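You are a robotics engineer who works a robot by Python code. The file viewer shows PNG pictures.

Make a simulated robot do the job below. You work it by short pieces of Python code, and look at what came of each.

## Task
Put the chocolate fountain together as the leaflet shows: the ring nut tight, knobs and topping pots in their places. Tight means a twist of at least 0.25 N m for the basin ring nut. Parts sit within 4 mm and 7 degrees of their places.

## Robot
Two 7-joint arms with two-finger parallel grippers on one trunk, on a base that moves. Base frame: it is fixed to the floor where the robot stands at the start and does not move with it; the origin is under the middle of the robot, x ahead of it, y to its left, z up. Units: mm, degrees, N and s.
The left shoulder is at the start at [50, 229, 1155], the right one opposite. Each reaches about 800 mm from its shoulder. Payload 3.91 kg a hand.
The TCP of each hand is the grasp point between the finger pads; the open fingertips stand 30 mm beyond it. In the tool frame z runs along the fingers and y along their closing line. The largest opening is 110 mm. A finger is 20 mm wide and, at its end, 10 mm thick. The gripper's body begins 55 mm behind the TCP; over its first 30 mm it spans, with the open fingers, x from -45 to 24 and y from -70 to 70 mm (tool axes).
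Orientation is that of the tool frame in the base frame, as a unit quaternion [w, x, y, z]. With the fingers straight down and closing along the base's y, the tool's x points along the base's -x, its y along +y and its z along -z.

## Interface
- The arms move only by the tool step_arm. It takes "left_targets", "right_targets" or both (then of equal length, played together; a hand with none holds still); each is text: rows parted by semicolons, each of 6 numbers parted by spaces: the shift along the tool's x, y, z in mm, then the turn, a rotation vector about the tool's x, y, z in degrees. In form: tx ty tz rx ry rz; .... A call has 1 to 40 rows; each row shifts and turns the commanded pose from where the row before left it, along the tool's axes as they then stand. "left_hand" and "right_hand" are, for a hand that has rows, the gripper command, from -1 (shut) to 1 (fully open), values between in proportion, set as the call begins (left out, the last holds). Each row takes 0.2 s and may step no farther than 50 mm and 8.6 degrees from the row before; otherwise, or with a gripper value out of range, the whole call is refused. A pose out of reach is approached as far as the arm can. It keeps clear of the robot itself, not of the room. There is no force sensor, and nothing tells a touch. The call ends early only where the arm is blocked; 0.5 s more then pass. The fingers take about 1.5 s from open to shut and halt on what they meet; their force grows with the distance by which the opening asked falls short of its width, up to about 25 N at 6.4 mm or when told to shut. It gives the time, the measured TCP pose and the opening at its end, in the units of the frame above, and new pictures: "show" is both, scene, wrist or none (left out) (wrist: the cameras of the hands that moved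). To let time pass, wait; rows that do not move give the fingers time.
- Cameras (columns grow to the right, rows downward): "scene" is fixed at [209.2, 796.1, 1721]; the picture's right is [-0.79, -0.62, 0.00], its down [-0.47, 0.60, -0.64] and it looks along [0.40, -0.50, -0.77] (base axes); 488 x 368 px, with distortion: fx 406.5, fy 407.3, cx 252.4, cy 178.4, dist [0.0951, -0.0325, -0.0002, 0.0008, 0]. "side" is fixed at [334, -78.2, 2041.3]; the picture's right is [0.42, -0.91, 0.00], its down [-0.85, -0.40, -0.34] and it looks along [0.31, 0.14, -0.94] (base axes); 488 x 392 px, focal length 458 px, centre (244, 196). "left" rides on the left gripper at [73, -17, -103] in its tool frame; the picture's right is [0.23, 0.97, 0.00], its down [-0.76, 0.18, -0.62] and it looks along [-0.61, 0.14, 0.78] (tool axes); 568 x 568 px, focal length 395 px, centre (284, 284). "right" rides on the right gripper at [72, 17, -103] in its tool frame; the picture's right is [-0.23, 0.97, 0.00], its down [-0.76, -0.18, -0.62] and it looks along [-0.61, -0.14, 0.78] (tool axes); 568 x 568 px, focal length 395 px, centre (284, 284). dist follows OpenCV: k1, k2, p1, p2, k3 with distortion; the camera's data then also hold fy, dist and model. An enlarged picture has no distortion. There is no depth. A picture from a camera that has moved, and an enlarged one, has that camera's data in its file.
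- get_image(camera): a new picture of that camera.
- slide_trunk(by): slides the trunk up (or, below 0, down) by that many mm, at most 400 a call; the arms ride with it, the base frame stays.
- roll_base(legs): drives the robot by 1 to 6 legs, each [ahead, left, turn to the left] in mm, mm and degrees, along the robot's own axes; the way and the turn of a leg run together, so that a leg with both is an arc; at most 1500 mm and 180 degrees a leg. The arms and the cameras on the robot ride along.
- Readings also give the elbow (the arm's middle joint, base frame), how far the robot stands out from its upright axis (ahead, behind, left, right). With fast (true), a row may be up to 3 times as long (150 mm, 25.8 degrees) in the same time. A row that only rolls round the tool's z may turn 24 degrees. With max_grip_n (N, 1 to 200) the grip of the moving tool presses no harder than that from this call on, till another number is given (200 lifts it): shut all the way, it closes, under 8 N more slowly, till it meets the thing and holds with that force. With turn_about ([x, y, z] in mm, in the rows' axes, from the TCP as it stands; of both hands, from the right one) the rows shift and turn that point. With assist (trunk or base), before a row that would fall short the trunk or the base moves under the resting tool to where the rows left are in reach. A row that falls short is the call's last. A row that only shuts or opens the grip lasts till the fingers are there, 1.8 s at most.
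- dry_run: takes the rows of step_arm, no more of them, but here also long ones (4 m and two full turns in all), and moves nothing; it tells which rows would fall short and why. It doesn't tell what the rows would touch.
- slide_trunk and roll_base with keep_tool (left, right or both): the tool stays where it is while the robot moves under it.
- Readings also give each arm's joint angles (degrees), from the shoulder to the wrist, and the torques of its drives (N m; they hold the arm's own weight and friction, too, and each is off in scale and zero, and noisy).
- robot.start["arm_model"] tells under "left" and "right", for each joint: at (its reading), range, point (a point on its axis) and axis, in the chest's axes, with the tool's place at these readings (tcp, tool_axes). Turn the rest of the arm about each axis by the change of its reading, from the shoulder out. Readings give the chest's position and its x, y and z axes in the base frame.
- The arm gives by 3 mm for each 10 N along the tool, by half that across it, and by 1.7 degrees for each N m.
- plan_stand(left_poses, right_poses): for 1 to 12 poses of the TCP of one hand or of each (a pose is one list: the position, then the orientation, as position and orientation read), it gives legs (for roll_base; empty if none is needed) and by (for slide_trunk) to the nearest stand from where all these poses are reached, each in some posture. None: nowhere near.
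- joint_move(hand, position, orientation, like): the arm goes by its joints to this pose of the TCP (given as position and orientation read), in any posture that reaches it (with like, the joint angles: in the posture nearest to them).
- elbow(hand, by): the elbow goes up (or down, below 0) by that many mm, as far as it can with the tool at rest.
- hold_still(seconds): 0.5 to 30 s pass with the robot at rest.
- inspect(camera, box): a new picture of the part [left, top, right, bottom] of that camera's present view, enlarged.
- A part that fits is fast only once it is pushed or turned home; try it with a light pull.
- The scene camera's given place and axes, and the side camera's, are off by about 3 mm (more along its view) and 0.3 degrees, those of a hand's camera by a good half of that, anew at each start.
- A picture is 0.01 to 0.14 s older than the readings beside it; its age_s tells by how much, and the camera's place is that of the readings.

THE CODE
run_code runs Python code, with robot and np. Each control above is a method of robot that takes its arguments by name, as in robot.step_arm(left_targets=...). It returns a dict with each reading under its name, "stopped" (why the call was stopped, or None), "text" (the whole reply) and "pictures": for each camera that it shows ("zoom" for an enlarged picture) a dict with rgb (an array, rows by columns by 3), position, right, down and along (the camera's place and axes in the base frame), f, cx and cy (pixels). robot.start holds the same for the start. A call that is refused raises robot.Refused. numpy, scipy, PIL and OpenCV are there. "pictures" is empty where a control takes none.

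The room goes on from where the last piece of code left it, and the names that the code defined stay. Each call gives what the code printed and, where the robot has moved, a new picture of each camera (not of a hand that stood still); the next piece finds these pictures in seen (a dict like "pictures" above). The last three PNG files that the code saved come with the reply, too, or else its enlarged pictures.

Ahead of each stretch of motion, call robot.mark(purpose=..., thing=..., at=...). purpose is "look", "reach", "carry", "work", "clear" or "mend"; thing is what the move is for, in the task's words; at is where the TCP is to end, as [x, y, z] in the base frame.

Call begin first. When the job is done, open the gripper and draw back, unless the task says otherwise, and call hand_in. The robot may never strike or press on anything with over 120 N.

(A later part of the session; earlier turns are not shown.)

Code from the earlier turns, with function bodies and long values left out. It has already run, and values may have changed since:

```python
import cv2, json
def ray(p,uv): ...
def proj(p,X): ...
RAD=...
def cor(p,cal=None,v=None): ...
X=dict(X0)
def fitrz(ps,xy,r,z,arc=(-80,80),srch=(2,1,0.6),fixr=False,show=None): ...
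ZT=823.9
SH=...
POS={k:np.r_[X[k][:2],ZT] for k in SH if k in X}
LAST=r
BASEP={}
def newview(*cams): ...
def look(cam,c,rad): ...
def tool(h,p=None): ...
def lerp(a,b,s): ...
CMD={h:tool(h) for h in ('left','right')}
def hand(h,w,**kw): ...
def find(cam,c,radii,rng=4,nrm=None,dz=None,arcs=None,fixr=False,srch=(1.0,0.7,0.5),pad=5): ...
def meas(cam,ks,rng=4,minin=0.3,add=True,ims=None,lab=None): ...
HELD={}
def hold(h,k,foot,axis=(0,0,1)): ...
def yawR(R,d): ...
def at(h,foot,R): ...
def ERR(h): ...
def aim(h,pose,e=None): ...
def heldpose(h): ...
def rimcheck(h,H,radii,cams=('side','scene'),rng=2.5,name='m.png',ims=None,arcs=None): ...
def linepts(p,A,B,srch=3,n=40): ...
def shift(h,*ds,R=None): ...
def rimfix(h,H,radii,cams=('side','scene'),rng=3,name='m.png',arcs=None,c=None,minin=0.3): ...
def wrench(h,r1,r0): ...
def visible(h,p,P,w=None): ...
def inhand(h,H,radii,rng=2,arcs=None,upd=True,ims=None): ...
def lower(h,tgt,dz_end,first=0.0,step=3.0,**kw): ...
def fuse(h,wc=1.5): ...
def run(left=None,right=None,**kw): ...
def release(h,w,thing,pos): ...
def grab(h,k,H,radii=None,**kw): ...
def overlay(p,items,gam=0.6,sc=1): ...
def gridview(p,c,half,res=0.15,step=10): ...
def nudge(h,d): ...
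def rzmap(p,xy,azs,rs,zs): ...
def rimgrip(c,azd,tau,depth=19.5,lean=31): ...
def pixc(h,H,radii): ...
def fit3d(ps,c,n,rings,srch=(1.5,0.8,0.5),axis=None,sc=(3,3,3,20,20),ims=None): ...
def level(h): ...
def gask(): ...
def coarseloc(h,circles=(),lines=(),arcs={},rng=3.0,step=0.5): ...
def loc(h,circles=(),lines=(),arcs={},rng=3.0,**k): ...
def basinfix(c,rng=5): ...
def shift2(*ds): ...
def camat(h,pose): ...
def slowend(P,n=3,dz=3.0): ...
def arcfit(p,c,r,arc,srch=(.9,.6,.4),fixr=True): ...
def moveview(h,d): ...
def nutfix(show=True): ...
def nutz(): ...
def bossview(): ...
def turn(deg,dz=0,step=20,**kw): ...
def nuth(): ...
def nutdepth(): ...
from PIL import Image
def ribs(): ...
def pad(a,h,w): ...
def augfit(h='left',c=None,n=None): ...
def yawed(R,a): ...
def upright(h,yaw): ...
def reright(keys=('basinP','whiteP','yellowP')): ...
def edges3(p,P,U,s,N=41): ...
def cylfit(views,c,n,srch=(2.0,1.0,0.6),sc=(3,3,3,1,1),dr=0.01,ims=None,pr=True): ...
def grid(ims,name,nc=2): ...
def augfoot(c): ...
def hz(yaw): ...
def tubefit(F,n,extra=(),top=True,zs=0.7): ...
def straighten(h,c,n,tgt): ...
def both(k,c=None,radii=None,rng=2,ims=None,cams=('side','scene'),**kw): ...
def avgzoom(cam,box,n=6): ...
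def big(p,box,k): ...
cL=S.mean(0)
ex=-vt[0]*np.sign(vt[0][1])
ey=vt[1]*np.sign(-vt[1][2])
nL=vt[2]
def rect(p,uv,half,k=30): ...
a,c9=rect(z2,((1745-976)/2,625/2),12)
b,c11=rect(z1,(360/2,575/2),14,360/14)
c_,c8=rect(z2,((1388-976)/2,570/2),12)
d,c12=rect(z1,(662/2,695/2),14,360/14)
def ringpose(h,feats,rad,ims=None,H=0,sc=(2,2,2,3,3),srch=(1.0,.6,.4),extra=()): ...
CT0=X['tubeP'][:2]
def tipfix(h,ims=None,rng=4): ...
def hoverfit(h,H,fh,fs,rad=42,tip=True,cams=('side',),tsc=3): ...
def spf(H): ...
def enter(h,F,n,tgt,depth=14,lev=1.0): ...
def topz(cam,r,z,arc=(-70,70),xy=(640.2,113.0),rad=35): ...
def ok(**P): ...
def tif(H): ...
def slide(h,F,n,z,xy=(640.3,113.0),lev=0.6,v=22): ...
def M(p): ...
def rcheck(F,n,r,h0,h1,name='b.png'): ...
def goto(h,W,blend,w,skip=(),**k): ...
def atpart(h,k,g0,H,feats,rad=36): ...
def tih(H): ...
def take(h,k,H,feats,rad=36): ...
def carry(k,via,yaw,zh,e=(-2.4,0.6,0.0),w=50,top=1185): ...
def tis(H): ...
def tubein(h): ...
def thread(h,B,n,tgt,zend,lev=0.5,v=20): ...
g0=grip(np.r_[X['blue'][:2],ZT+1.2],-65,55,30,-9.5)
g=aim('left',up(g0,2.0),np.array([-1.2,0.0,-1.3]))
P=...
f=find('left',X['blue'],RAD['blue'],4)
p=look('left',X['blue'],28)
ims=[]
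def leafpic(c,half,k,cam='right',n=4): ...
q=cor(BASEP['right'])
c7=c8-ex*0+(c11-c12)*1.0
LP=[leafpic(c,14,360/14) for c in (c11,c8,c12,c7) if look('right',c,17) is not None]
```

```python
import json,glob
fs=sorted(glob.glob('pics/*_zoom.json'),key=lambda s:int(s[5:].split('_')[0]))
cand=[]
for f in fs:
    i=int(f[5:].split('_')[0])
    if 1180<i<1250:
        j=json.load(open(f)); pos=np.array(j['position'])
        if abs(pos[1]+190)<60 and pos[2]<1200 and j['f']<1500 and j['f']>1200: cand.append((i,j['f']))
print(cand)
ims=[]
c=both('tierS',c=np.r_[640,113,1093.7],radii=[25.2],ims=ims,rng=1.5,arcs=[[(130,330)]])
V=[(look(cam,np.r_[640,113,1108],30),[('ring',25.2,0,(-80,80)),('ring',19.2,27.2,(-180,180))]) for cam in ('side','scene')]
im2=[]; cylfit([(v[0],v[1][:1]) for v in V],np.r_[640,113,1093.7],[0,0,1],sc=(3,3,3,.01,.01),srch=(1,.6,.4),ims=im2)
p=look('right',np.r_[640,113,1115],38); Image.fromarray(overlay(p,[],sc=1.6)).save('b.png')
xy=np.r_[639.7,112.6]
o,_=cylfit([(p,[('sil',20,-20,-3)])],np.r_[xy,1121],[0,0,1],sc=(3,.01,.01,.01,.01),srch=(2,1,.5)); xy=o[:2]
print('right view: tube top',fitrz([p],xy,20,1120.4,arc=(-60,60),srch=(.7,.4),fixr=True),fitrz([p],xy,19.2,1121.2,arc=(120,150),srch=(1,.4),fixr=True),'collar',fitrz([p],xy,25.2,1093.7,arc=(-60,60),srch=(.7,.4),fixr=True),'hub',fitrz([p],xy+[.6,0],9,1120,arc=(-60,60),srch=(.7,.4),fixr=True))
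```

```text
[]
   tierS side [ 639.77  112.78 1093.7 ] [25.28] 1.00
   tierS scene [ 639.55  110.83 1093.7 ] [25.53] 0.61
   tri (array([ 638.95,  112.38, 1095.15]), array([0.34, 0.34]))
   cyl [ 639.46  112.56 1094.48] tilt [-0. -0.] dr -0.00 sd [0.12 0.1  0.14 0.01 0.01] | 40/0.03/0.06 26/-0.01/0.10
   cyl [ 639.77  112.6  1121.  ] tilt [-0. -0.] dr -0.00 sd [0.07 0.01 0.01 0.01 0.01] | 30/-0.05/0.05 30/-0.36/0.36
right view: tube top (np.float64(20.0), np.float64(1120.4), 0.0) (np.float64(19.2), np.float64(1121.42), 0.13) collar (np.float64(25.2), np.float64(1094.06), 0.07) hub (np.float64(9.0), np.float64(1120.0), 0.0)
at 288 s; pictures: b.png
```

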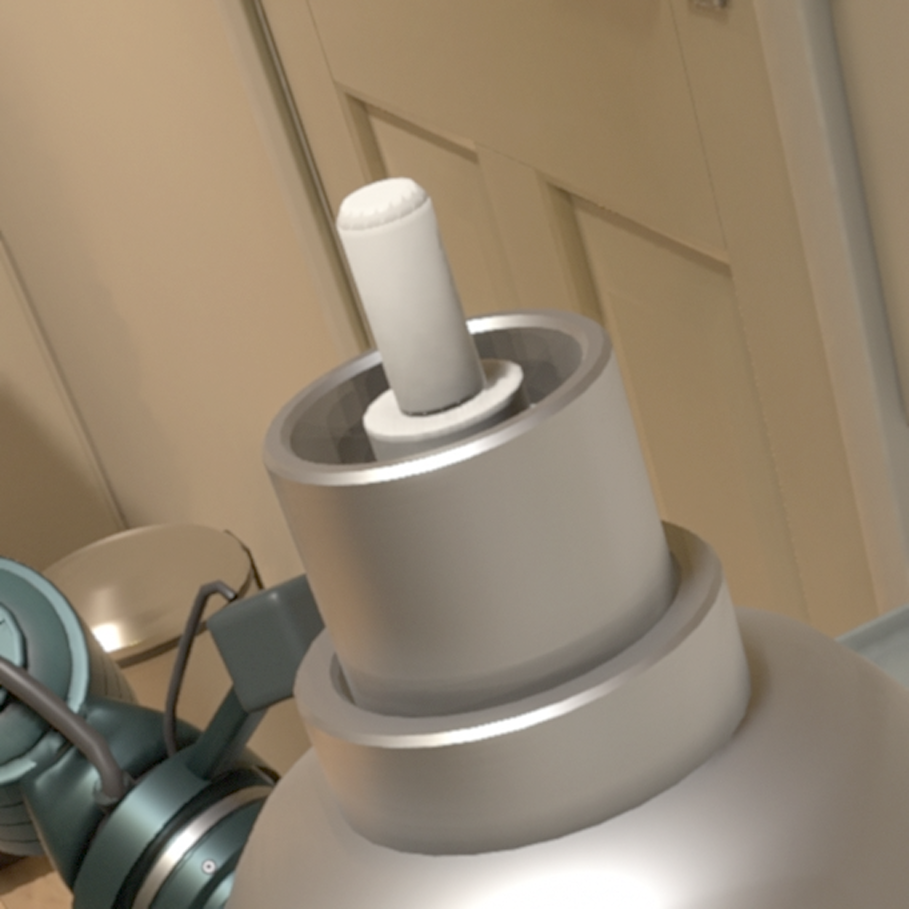

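```python
def load(i,kind='zoom'):
    j=json.load(open('pics/%d_%s.json'%(i,kind))); j={k:(np.array(v) if isinstance(v,list) else v) for k,v in j.items()}; j['rgb']=np.array(Image.open('pics/%d_%s.png'%(i,kind)).convert('RGB')); return j
for f in fs:
    i=int(f[5:].split('_')[0])
    if 1195<i<1245:
        j=json.load(open(f)); print(i,np.round(j['position']),round(j['f']),end=' | ')
```

```text
1196 [ 613. -202. 1086.] 1150 | 1197 [ 613. -202. 1086.] 1150 | 1198 [ 613. -202. 1086.] 1150 | 1199 [ 613. -202. 1086.] 1150 | 1200 [ 613. -202. 1086.] 1150 | 1201 [ 613. -202. 1086.] 1180 | 1202 [ 613. -202. 1086.] 1180 | 1203 [ 334.  -78. 2041.] 2762 | 1204 [ 613. -202. 1086.] 1853 | 1205 [ 623.  153. 1223.] 1099 | 1206 [ 623.  153. 1223.] 1456 | 1212 [ 613. -203. 1086.] 1150 | 1213 [ 613. -203. 1086.] 1150 | 1214 [ 613. -203. 1086.] 1150 | 1215 [ 613. -203. 1086.] 1150 | 1216 [ 613. -203. 1086.] 1150 | 1217 [ 613. -203. 1086.] 1150 | 1218 [ 613. -203. 1086.] 1150 | 1219 [ 613. -203. 1086.] 1150 | 1220 [ 613. -203. 1086.] 1150 | 1221 [ 613. -203. 1086.] 1150 | 1222 [ 613. -203. 1086.] 1180 | 1223 [ 613. -203. 1086.] 1180 | 1224 [ 334.  -78. 2041.] 2762 | 1225 [ 613. -203. 1086.] 1853 | 1226 [ 623.  154. 1214.] 1099 | 1227 [ 623.  154. 1214.] 1456 | 1231 [ 334.  -78. 2041.] 2762 | 1232 [ 209.  796. 1721.] 2457 | 1233 [ 334.  -78. 2041.] 1932 | 1234 [ 209.  796. 1721.] 1578 | 1243 [ 870.  403. 1118.] 983 | 1244 [ 334.  -78. 2041.] 2722 |
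at 288 s; pictures: none, as the robot has not moved
```

```python
a=load(1204); b=load(1225)
def crop(p,box,k): return cv2.resize((255*(p['rgb'][box[1]:box[3],box[0]:box[2]]/255.)**0.6).astype(np.uint8),None,fx=k,fy=k,interpolation=cv2.INTER_CUBIC)
Image.fromarray(np.hstack([crop(a,[270,130,450,310],5),crop(b,[270,130,450,310],5)])).save('a.png')
newview('side','scene')
o=[]
for cam,k in (('scene','black'),('side','black'),('side','red'),('scene','red')):
    p=look(cam,POS[k]+[0,0,6],14); u=proj(p,POS[k]+[0,0,6])[0].astype(int); o.append(crop(p,[max(u[0]-55,0),max(u[1]-55,0),max(u[0]-55,0)+110,max(u[1]-55,0)+110],4))
Image.fromarray(np.hstack([pad(x,440,440) for x in o])).save('b.png')
```

```text
at 288 s; pictures: a.png, b.png
```

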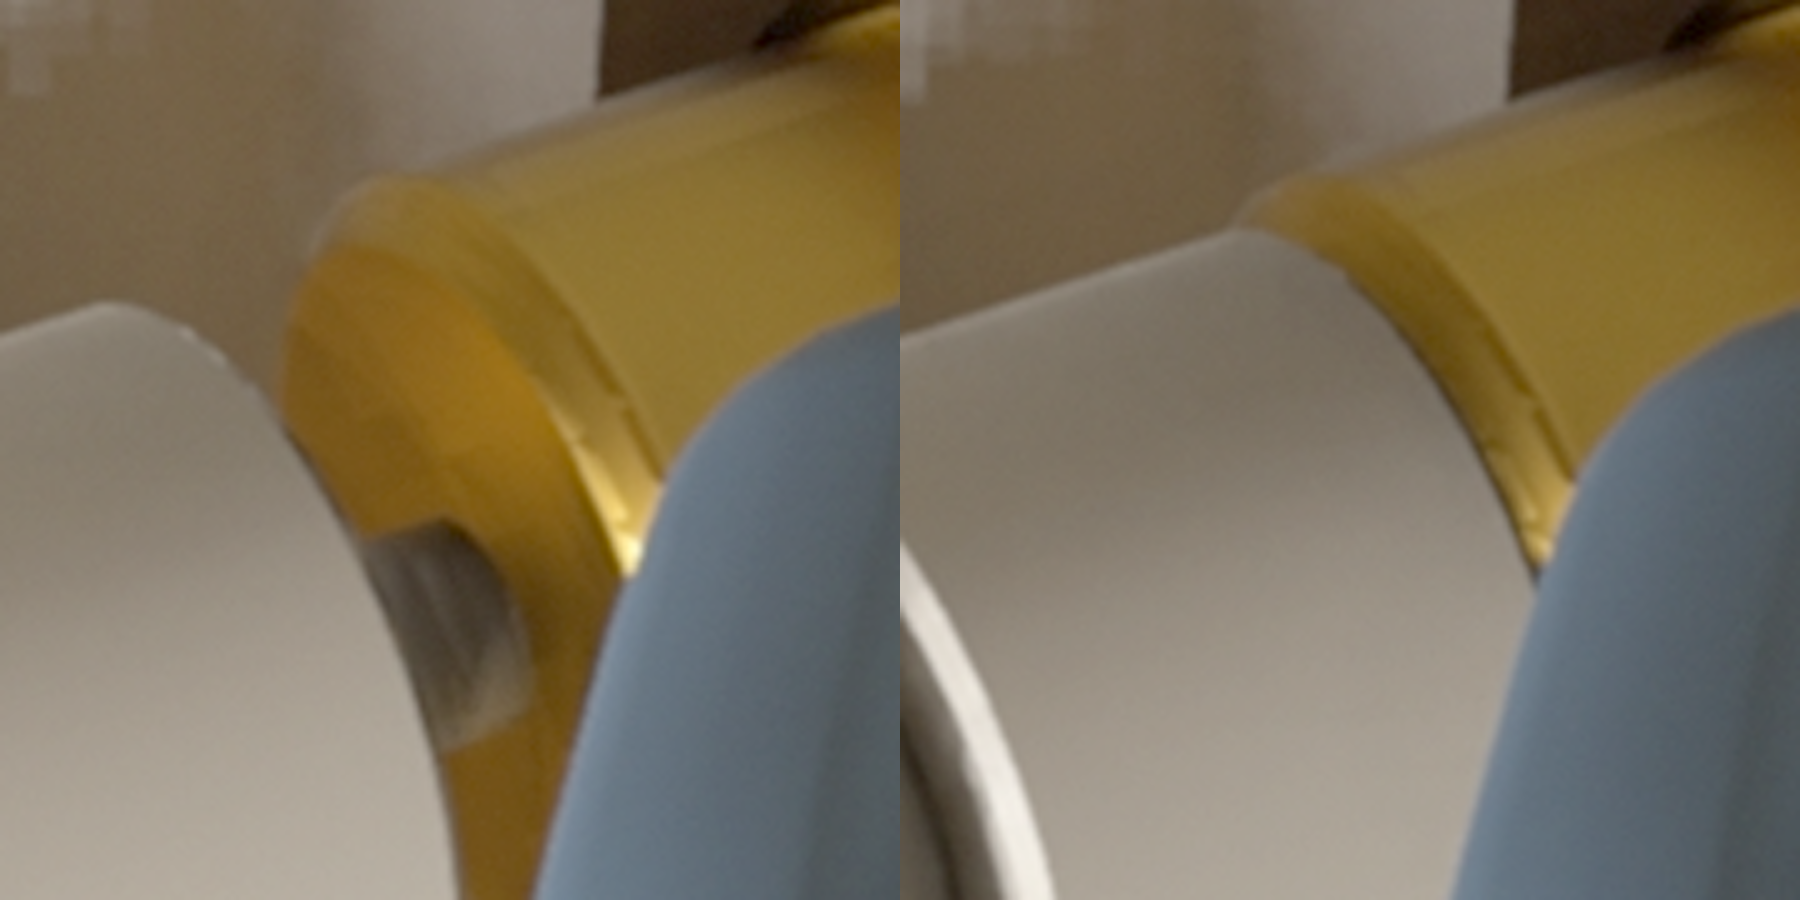

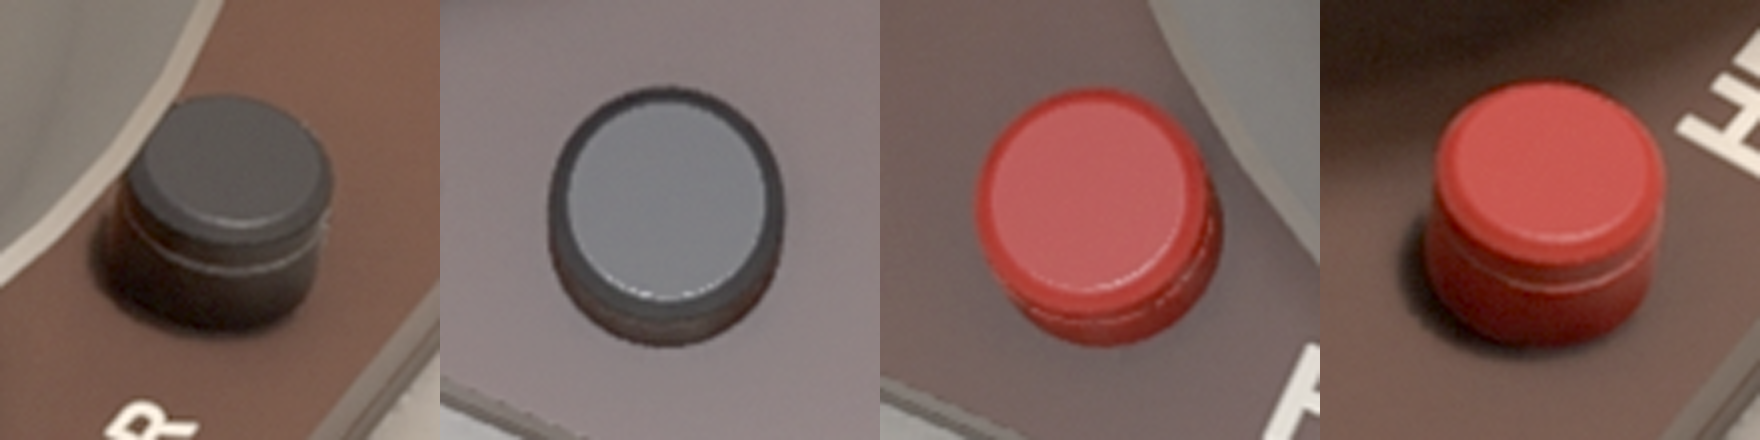

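```python
q=cor(BASEP['right'])
def onleaf(q,uv):
    o,d=ray(q,np.array(uv,float)); return o+d*((cL-o)@nL)/(d@nL)
cF=onleaf(q,(490,212)); print(cF)
def leafpic2(c,hw,hh,k,cam='right',n=3):
    gx=np.arange(-hw,hw,1/k); gy=np.arange(-hh,hh,1/k); P=c+gx[None,:,None]*ex+gy[:,None,None]*ey; out=np.zeros((len(gy),len(gx),3),np.float32); best=np.full(out.shape[:2],1e9)
    for dx in np.arange(-hw+12,hw,24):
        for dy in np.arange(-hh+12,hh,24):
            cc=c+dx*ex+dy*ey; ps=[look(cam,cc,20) for i in range(n)]
            if ps[0] is None: continue
            rgb=np.mean([p['rgb'] for p in ps],0).astype(np.float32); w=proj(ps[0],P.reshape(-1,3)).reshape(len(gy),len(gx),2).astype(np.float32)-0.5
            a=cv2.remap(rgb,w[...,0],w[...,1],cv2.INTER_LANCZOS4); d=np.abs(w-284).max(2); m=(d<best)&(d<280); out[m]=a[m]; best[m]=d[m]
    lo,hi=np.percentile(out,[0.5,99.5]); return (np.clip((out-lo)/(hi-lo),0,1)**0.7*255).astype(np.uint8)
FD=leafpic2(cF+ey*12,42,30,22); Image.fromarray(FD).save('a.png'); print(FD.shape)
print({k:np.round(X[k],1).tolist() for k in ('cFL','cBL','cBR','cFR','heat','motor','pinkP','yellowP','greenP','whiteP','basinP')})
```

```text
[885.27  92.93 875.69]
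(1320, 1848, 3)
{'cFL': [513.7, 307.1, 838.1], 'cBL': [752.9, 314.6, 838.1], 'cBR': [766.0, -80.7, 838.1], 'cFR': [526.7, -87.8, 838.1], 'heat': [540.9, 207.8, 850.1], 'motor': [547.2, 12.3, 850.1], 'pinkP': [604.7, 274.4, 874.5], 'yellowP': [614.6, -50.5, 874.2], 'greenP': [694.2, 276.5, 874.3], 'whiteP': [706.0, -46.8, 874.3], 'basinP': [640.6, 113.3, 951.8]}
at 288 s; pictures: a.png
```

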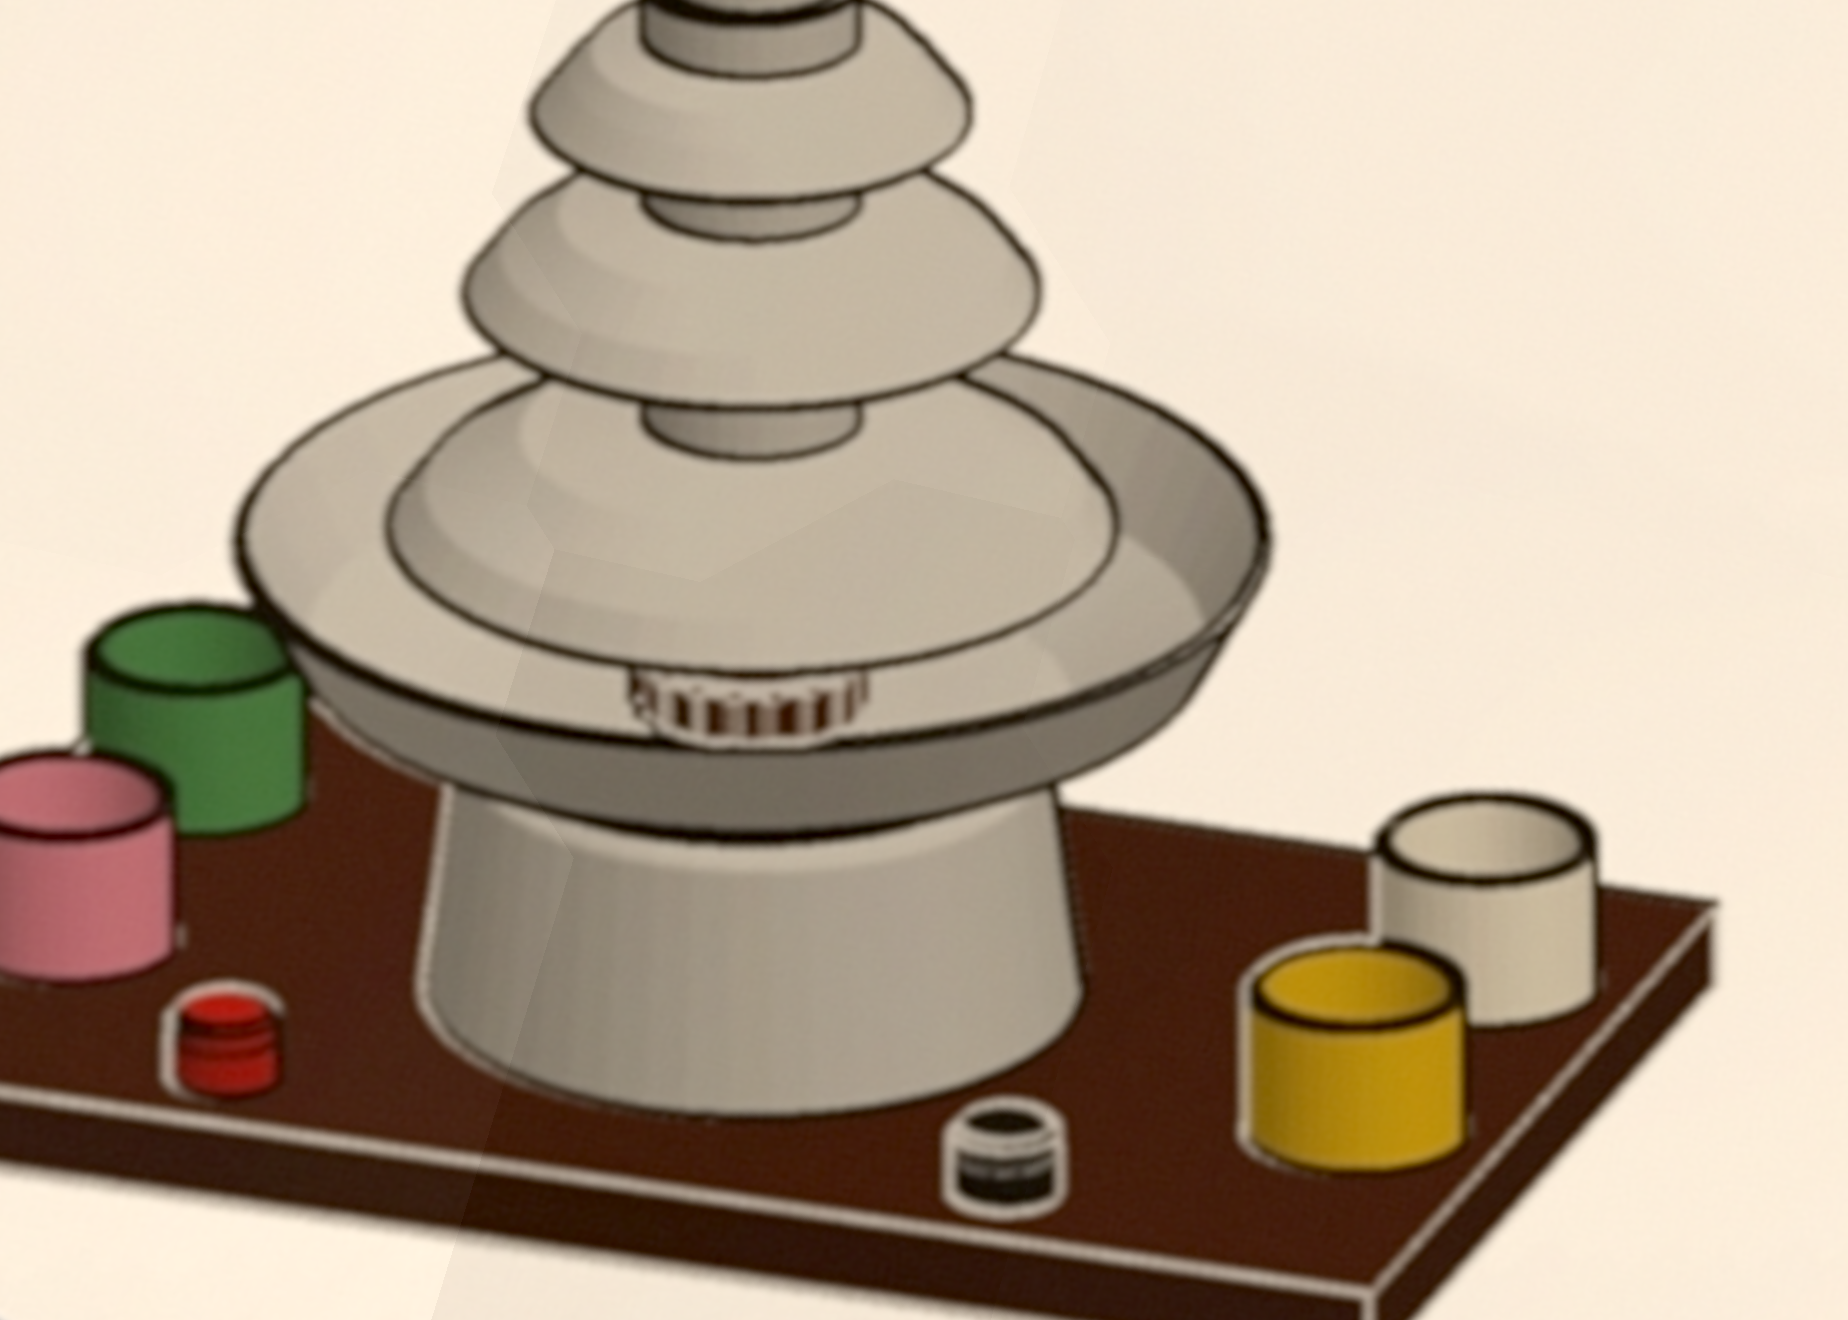

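```python
X['tubeP']=np.r_[639.7,112.6,1121.0]; X['augtipP']=np.r_[640.3,112.6,1139.95]; POS['tube']=np.r_[640.0,112.8,925.2]
X['blue']=np.r_[674.95,357.05,831.5]
blf=[('ring',19,8.2,(-85,85)),('ring',19,8.2,(100,260)),('ring',5.5,8.2,(100,260)),('ring',19,0.8,(-50,50))]
atpart('left','blue',g0,8.2,blf,rad=28)
T=tool('left'); print('fingertip corner above the tray',(T[0]+T[1]@[-9.5,0,30])[2]-ZT)
```

```text
cyl [674.82 356.29 823.37] tilt [ 0. -0.] dr 0.00 sd [0.07 0.17 0.34 0.05 0.05] | 41/0.06/0.06 40/0.04/0.04 40/-0.07/0.07 23/-0.21/0.21
   hand - wanted [-1.98  1.01  2.67] in tool [ 1.18  1.37 -2.97] err [-3.18  1.01 -0.63]
fingertip corner above the tray 3.8564645260657926
at 288 s; pictures: a.png
```

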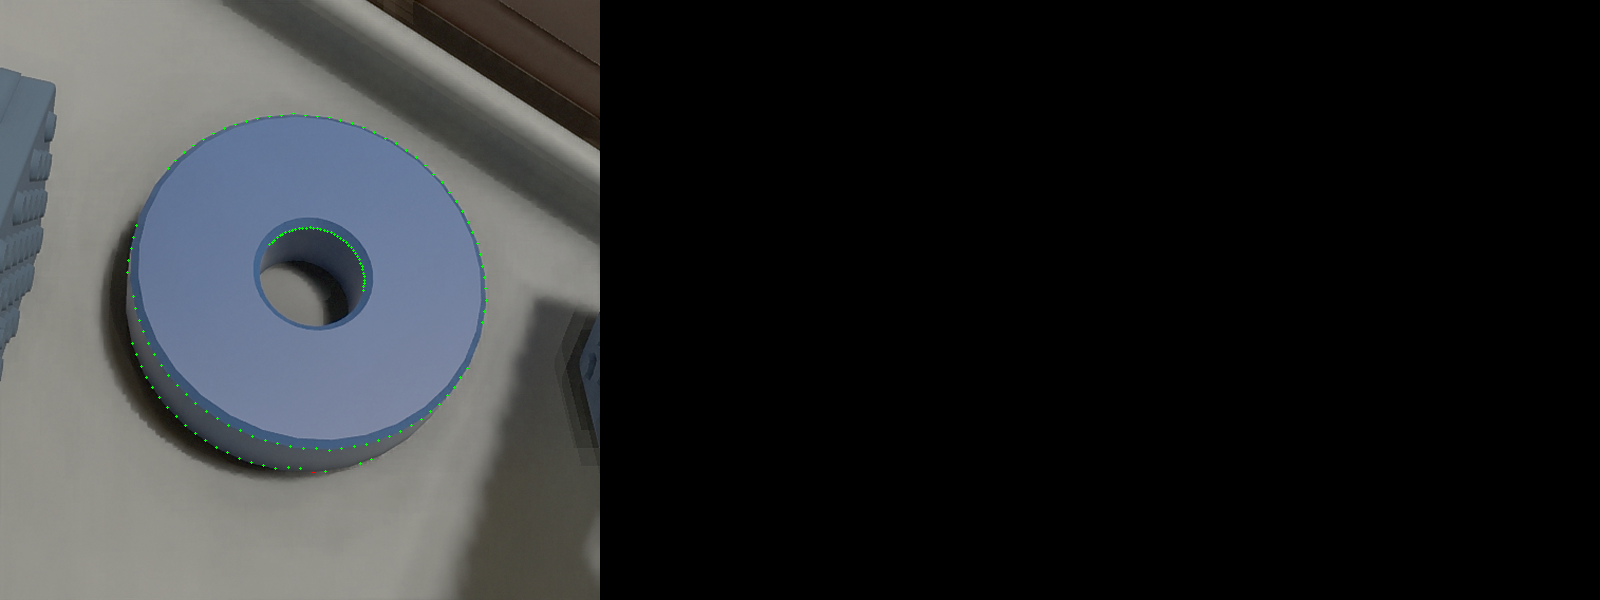

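```python
g=aim('left',g0)
run(left=[lerp(CMD['left'],g,0.6),g],wl=48,quiet=True)
r=hand('left',0); 
take('left','blue',8.2,blf,rad=28)
print('fingertip corner above the foot',((np.array([-9.5,0,30])-HELD['left'][1])@HELD['left'][2]), 'across',(np.array([-9.5,0,30])-HELD['left'][1])@np.cross([0,1,0],HELD['left'][2]))
SH['blue']=[(19,0),(19,9),(5.5,9)]
P,Rh=carry('blue',[665,290,1120],20,1140+3.5,e=(-2.6,0.6,0.0),w=38,top=1190)
```

```text
left n 1 t 289.6 tcp [666.48 372.98 849.44] -cmd [-3.59 -0.36 -0.68] [ 0.08  0.23 -0.08] w 36.3 
   q [ 77.  68. -95. 101. -48.  34. -64.] elb [350.6, 658.0, 1043.2] chest z 1076.4 tq [7.57, 2.11, 5.04, 0.04, 0.46, -0.24, -0.07]
   cyl [673.91 356.69 822.95] tilt [ 0. -0.] dr 0.00 sd [0.08 0.17 0.36 0.05 0.05] | 40/0.17/0.18 38/0.05/0.06 40/-0.11/0.11 21/-0.10/0.10
held ('blue', array([-11.34,   0.05,  29.9 ]), array([ 0.82,  0.  , -0.58]))
fingertip corner above the foot 1.443326764479329 across -1.1441496911728173
  clear left tray 9.1 @0; plate 24.8 tip+@0; green 35.8 held@2; auger 39.3 held@12; tube 51.0 held@11; pink 52.7 tip+@1
[array([678., 357., 831.]), array([678., 357., 848.]), array([677., 355., 873.]), array([676., 350., 908.]), array([674., 339., 948.]), array([672., 327., 989.]), array([ 670.,  315., 1030.]), array([ 667.,  298., 1069.]), array([ 664.,  274., 1104.]), array([ 659.,  243., 1132.]), array([ 655.,  207., 1153.]), array([ 651.,  174., 1166.]), array([ 647.,  146., 1177.]), array([ 644.,  122., 1178.]), array([ 643.,  113., 1164.]), array([ 643.,  112., 1153.]), array([ 643.,  112., 1148.]), array([ 643.,  112., 1145.]), array([ 643.,  112., 1144.])]
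   left 19 rows ok, reach 380.0 421.0
at 290 s; pictures: scene, left, side, a.png
```

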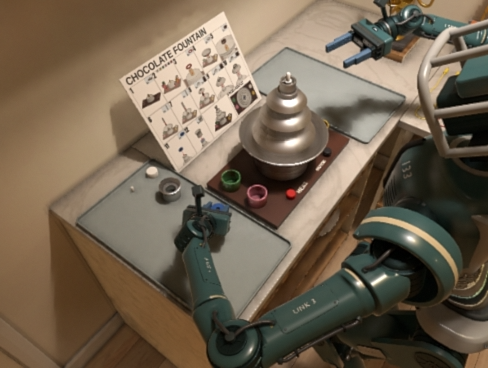

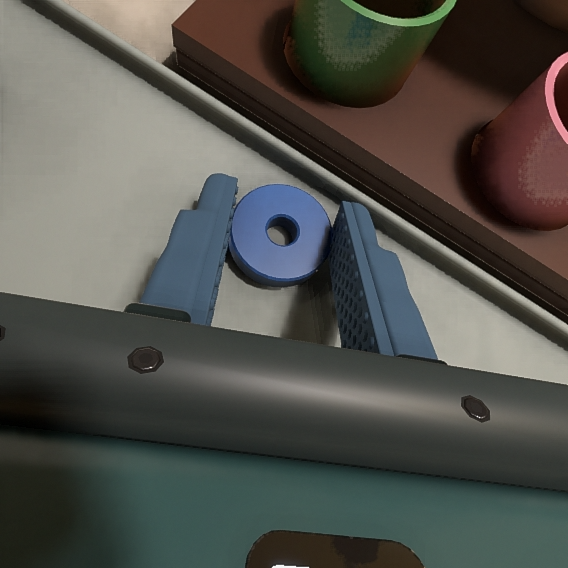

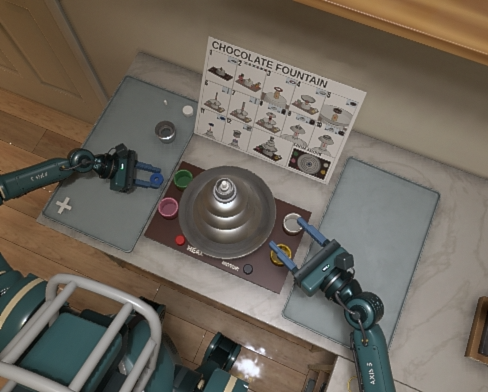

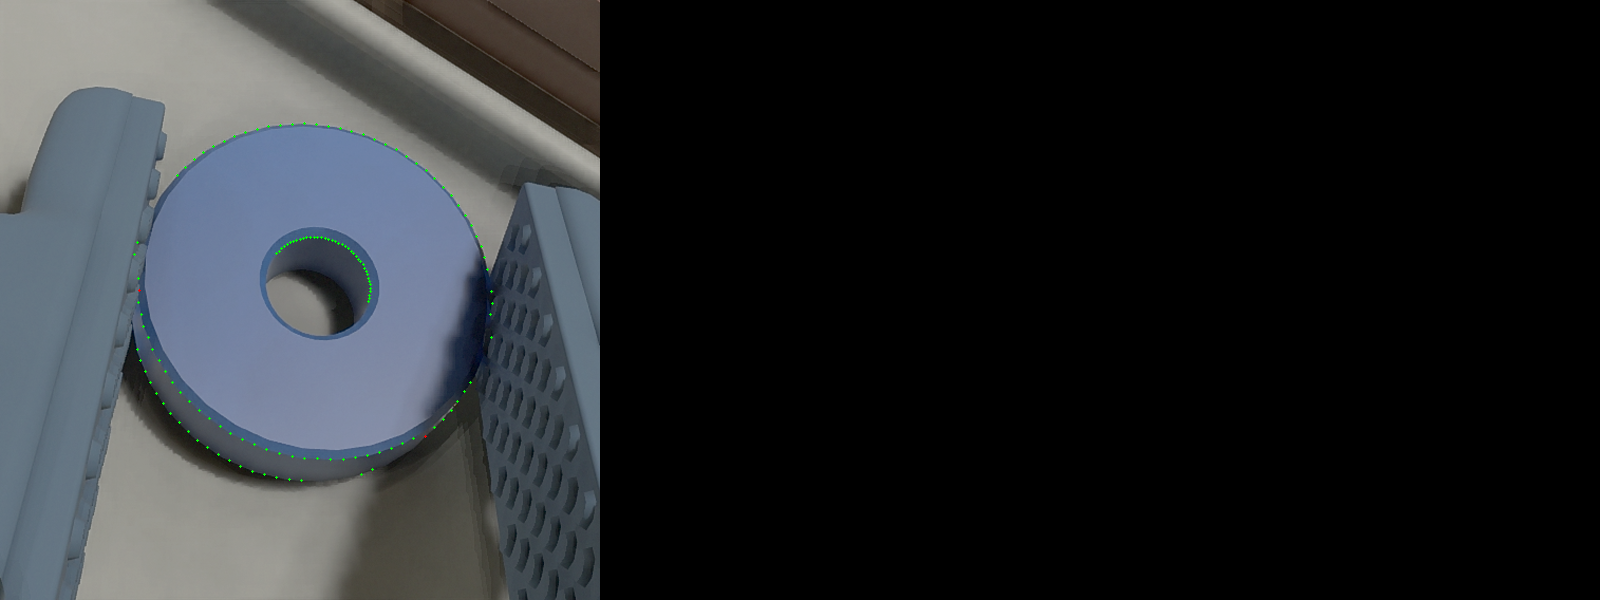

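```python
robot.mark(purpose='carry',thing='blue bearing',at=at('left',np.r_[CT0,1121.4],Rh)[0].round(0).tolist())
run(left=P); newview('side','scene','right'); fuse('right')
F,n=heldpose('left'); print('foot by hand pose',F,np.degrees(n[:2]))
o=[]
for cam in ('side','right','left'):
    p=look(cam,F+[0,0,-3],32)
    im=overlay(p,[(F+8.2*n,19),(F+8.2*n,5.5),(X['tubeP'],20)],sc=640/p['rgb'].shape[0]); o.append(pad(im,640,860))
grid(o,'a.png')
```

```text
left n 19 t 294.0 tcp [ 627.04  125.61 1168.43] -cmd [-3.29  0.41 -1.56] [-0.22  0.18 -0.58] w 36.3 
   q [131.  32. -98. 110. -87.  47.  44.] elb [427.6, 524.9, 1250.5] chest z 1074.5 tq [9.3, -0.15, 5.11, -4.48, -0.41, -0.67, -0.08]
foot by hand pose [ 639.4   112.63 1141.95] [0.18 0.22]
at 294 s; pictures: scene, left, side, a.png
```

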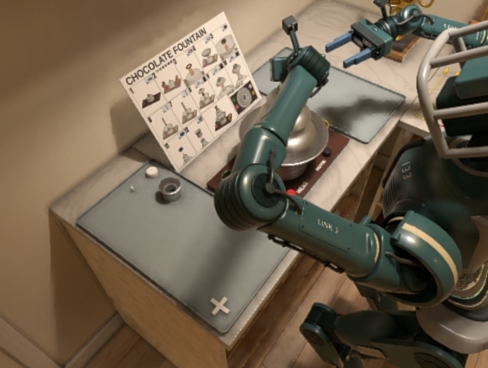

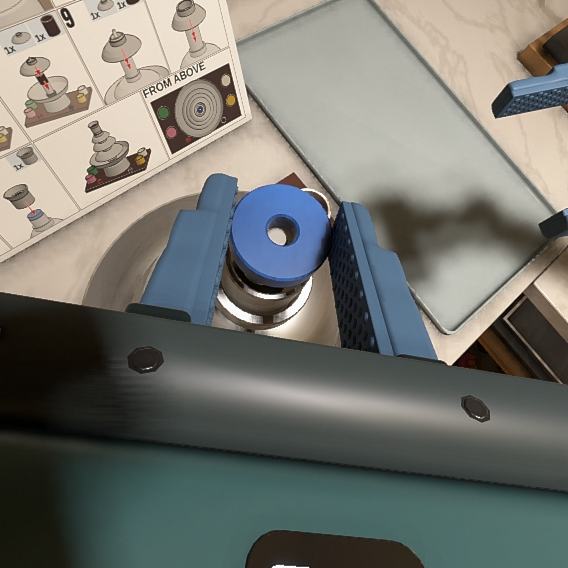

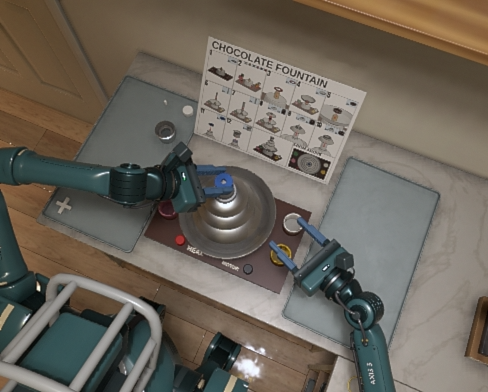

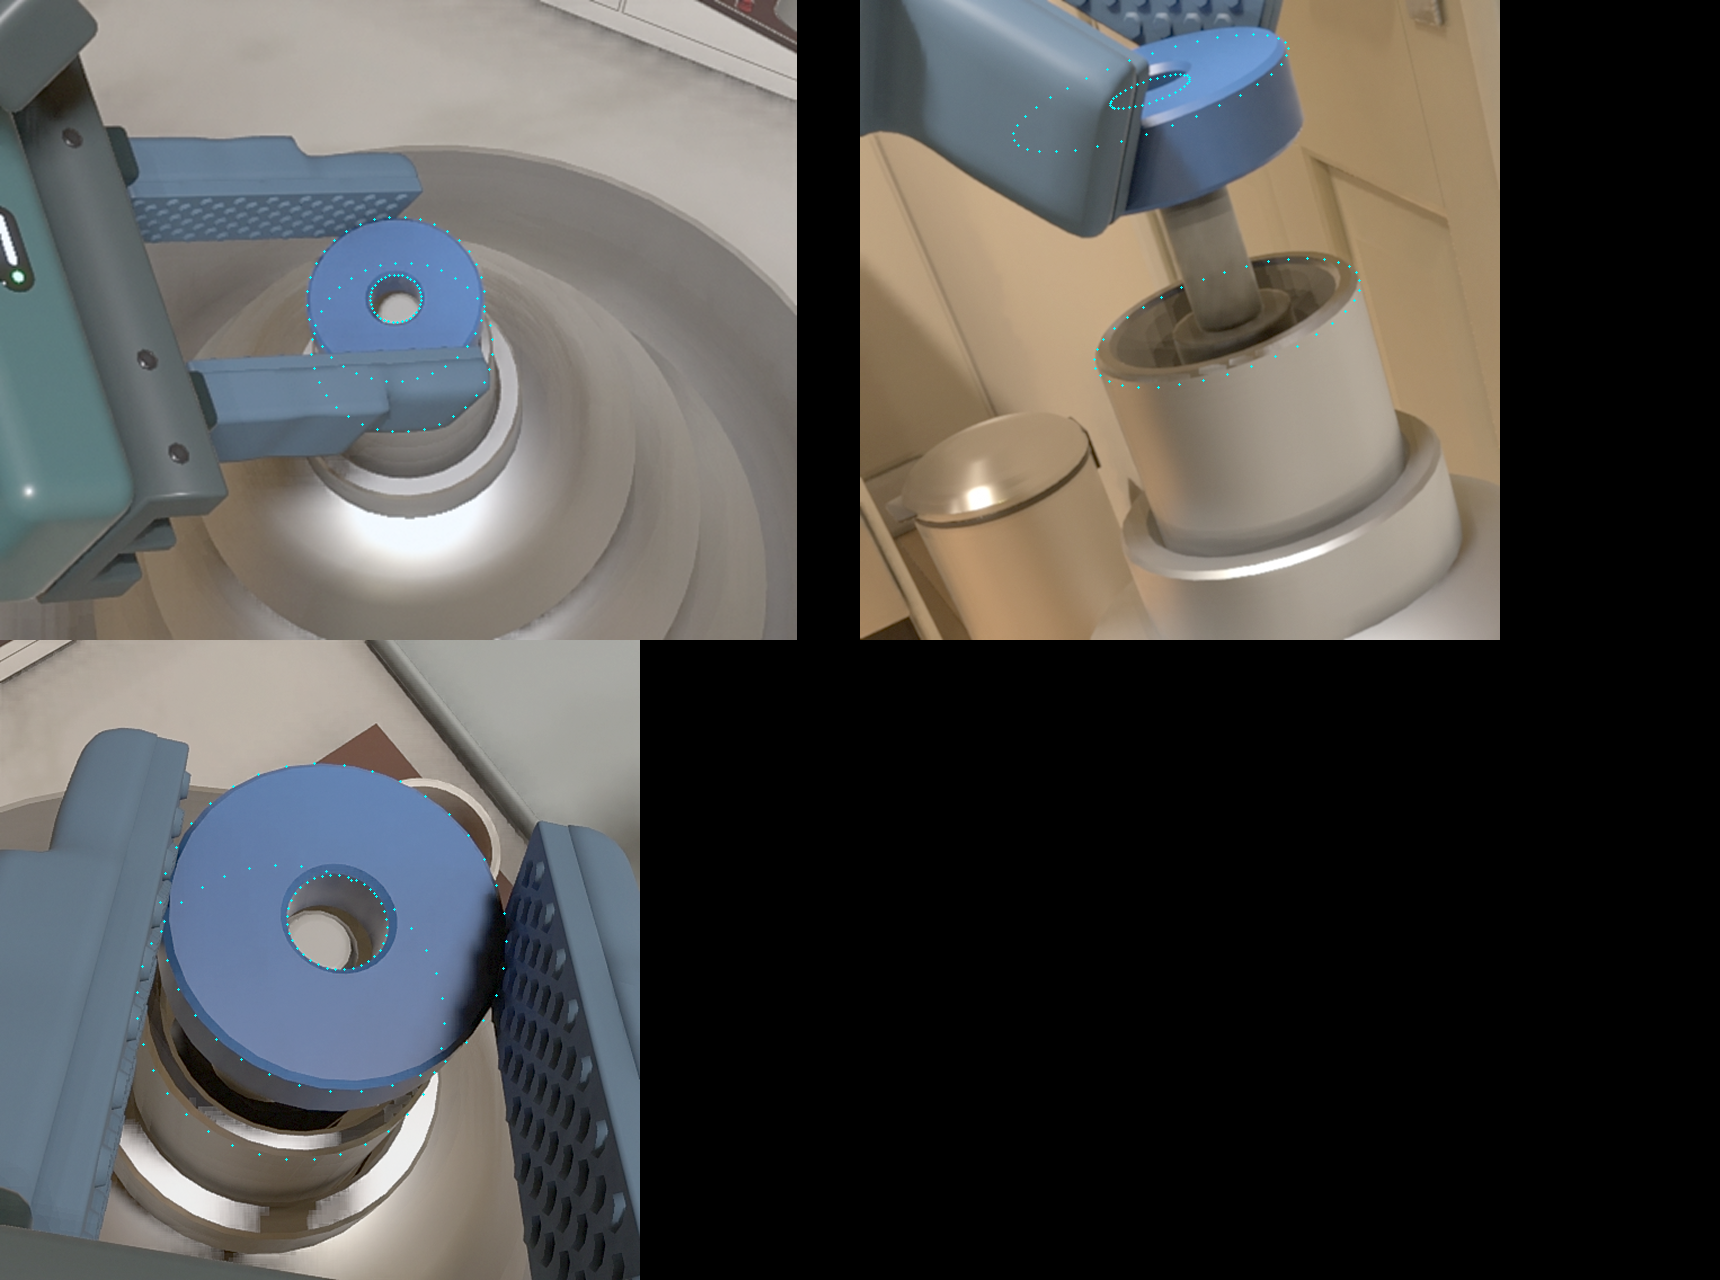

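```python
ims=[]
def fixright(pin=(1124,1134),ims=None):
    p=look('right',np.r_[640,113,1120],40); c0=np.r_[639.5,112.6,1094.3]
    c,_=cylfit([(p,[('ring',25.2,0,(-70,70)),('sil',26,-11,-2)])],c0,[0,0,1],sc=(3,.05,3,.01,.01),srch=(1.5,.8,.4),ims=ims); moveview('right',c0-c)
fixright(ims=ims)
pR=look('right',F+[0,0,-3],32); pS=look('side',F,30)
pin,_=cylfit([(pR,[('sil',5,-14,-5)])],X['augtipP'],[0,0,1],sc=(3,.01,.01,.01,.01),srch=(1.5,.8,.4),ims=ims)
cb,nb=cylfit([(pR,[('ring',19,0.8,(5,85)),('ring',18.2,9,(120,170)),('sil',19,1.5,7.5,1)]),(pS,[('ring',19,8.2,(70,290)),('ring',5.5,8.2,(-70,70))])],F,n,sc=(3,3,3,.3,.3),srch=(1.5,.8,.4),ims=ims)
pL=look('left',F+[0,0,3],26); cl,nl=cylfit([(pL,blf[:3])],F,n,sc=(2,2,.3,.1,.1),srch=(.8,.4),ims=ims)
tl,_=cylfit([(pL,[('ring',5,-1.8,(140,230))])],X['augtipP'],[0,0,1],sc=(3,3,.01,.01,.01),srch=(1.5,.8,.4),ims=ims)
print('fixed: bearing - tip',cb-pin,'left camera:',cl-tl); grid(ims,'a.png',3)
```

```text
cyl [ 639.29  112.61 1095.67] tilt [0. 0.] dr -0.00 sd [0.07 0.05 0.09 0.01 0.01] | 35/-0.00/0.04 30/-0.07/0.07 29/-0.29/0.29
   cyl [ 640.63  112.6  1139.95] tilt [-0. -0.] dr -0.00 sd [0.07 0.01 0.01 0.01 0.01] | 30/-0.05/0.05 28/-0.28/0.29
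   cyl [ 639.25  112.92 1141.08] tilt [0.26 0.12] dr -0.00 sd [0.07 0.1  0.09 0.23 0.27] | 10/-0.09/0.10 13/-0.02/0.03 30/-0.04/0.04 49/0.10/0.13 33/0.09/0.13
   cyl [ 639.54  112.43 1141.77] tilt [0.19 0.21] dr -0.00 sd [0.08 0.12 0.25 0.1  0.1 ] | 41/0.04/0.04 39/0.11/0.12 40/-0.03/0.03
   cyl [ 641.06  112.51 1139.95] tilt [-0.  0.] dr -0.00 sd [0.2  0.13 0.01 0.01 0.01] | 23/0.01/0.09
fixed: bearing - tip [-1.38  0.32  1.13] left camera: [-1.52 -0.08  1.82]
at 294 s; pictures: none, as the robot has not moved
```

```python
d=np.array([1.35,-0.1,0]); r0=LAST
run(left=shift('left',d*0.8+[0,0,0.2],d+[0,0,-0.5],d+[0,0,-2],d+[0,0,-4.5],d+[0,0,-8])); print(wrench('left',LAST,r0))
def bluecheck(name='a.png'):
    newview('side','right'); fuse('right'); ims=[]; fixright()
    F,n=heldpose('left'); pR=look('right',F+[0,0,-3],32); pS=look('side',F,30)
    cb,nb=cylfit([(pR,[('ring',19,0.8,(5,85)),('ring',18.2,9,(120,170)),('sil',19,1.5,7.5,1)]),(pS,[('ring',19,8.2,(70,290))])],F,n,sc=(3,3,3,2,2),srch=(2,1,.5),ims=ims)
    pL=look('left',F+[0,0,3],26); cl,nl=cylfit([(pL,blf[:2]+blf[3:])],F,n,sc=(2,2,2,2,2),srch=(.8,.4),ims=ims); print('   in hand moved',cl-F,np.degrees((nl-n)[:2]))
    grid(ims,name,2); return cb,nb
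cb,nb=bluecheck()
```

```text
left n 5 t 295.2 tcp [ 628.17  125.23 1160.46] -cmd [-3.51  0.13 -1.53] [-0.14  0.24 -0.11] w 36.3 
   q [131.  32. -98. 110. -88.  46.  45.] elb [430.5, 523.5, 1251.2] chest z 1074.5 tq [9.55, 0.52, 5.0, -4.2, -0.58, -0.71, 0.02]
[-0.23 -0.32 -0.44]
   cyl [ 639.52  112.6  1094.97] tilt [-0.  0.] dr -0.00 sd [0.07 0.05 0.09 0.01 0.01] | 35/-0.00/0.06 30/-0.05/0.05 27/-0.29/0.29
   cyl [ 641.08  112.84 1133.45] tilt [-0.59 -2.41] dr 0.00 sd [0.11 0.16 0.14 0.35 0.81] | 20/-0.03/0.06 13/-0.08/0.08 30/-0.01/0.04 55/-0.01/0.16
   cyl [ 640.42  112.65 1134.45] tilt [ 1.43 -0.65] dr -0.00 sd [0.17 0.24 0.51 0.81 0.85] | 41/0.09/0.10 40/-0.02/0.06 25/-0.10/0.10
   in hand moved [-0.18  0.26  0.5 ] [ 1.19 -0.79]
at 295 s; pictures: scene, left, side, a.png
```

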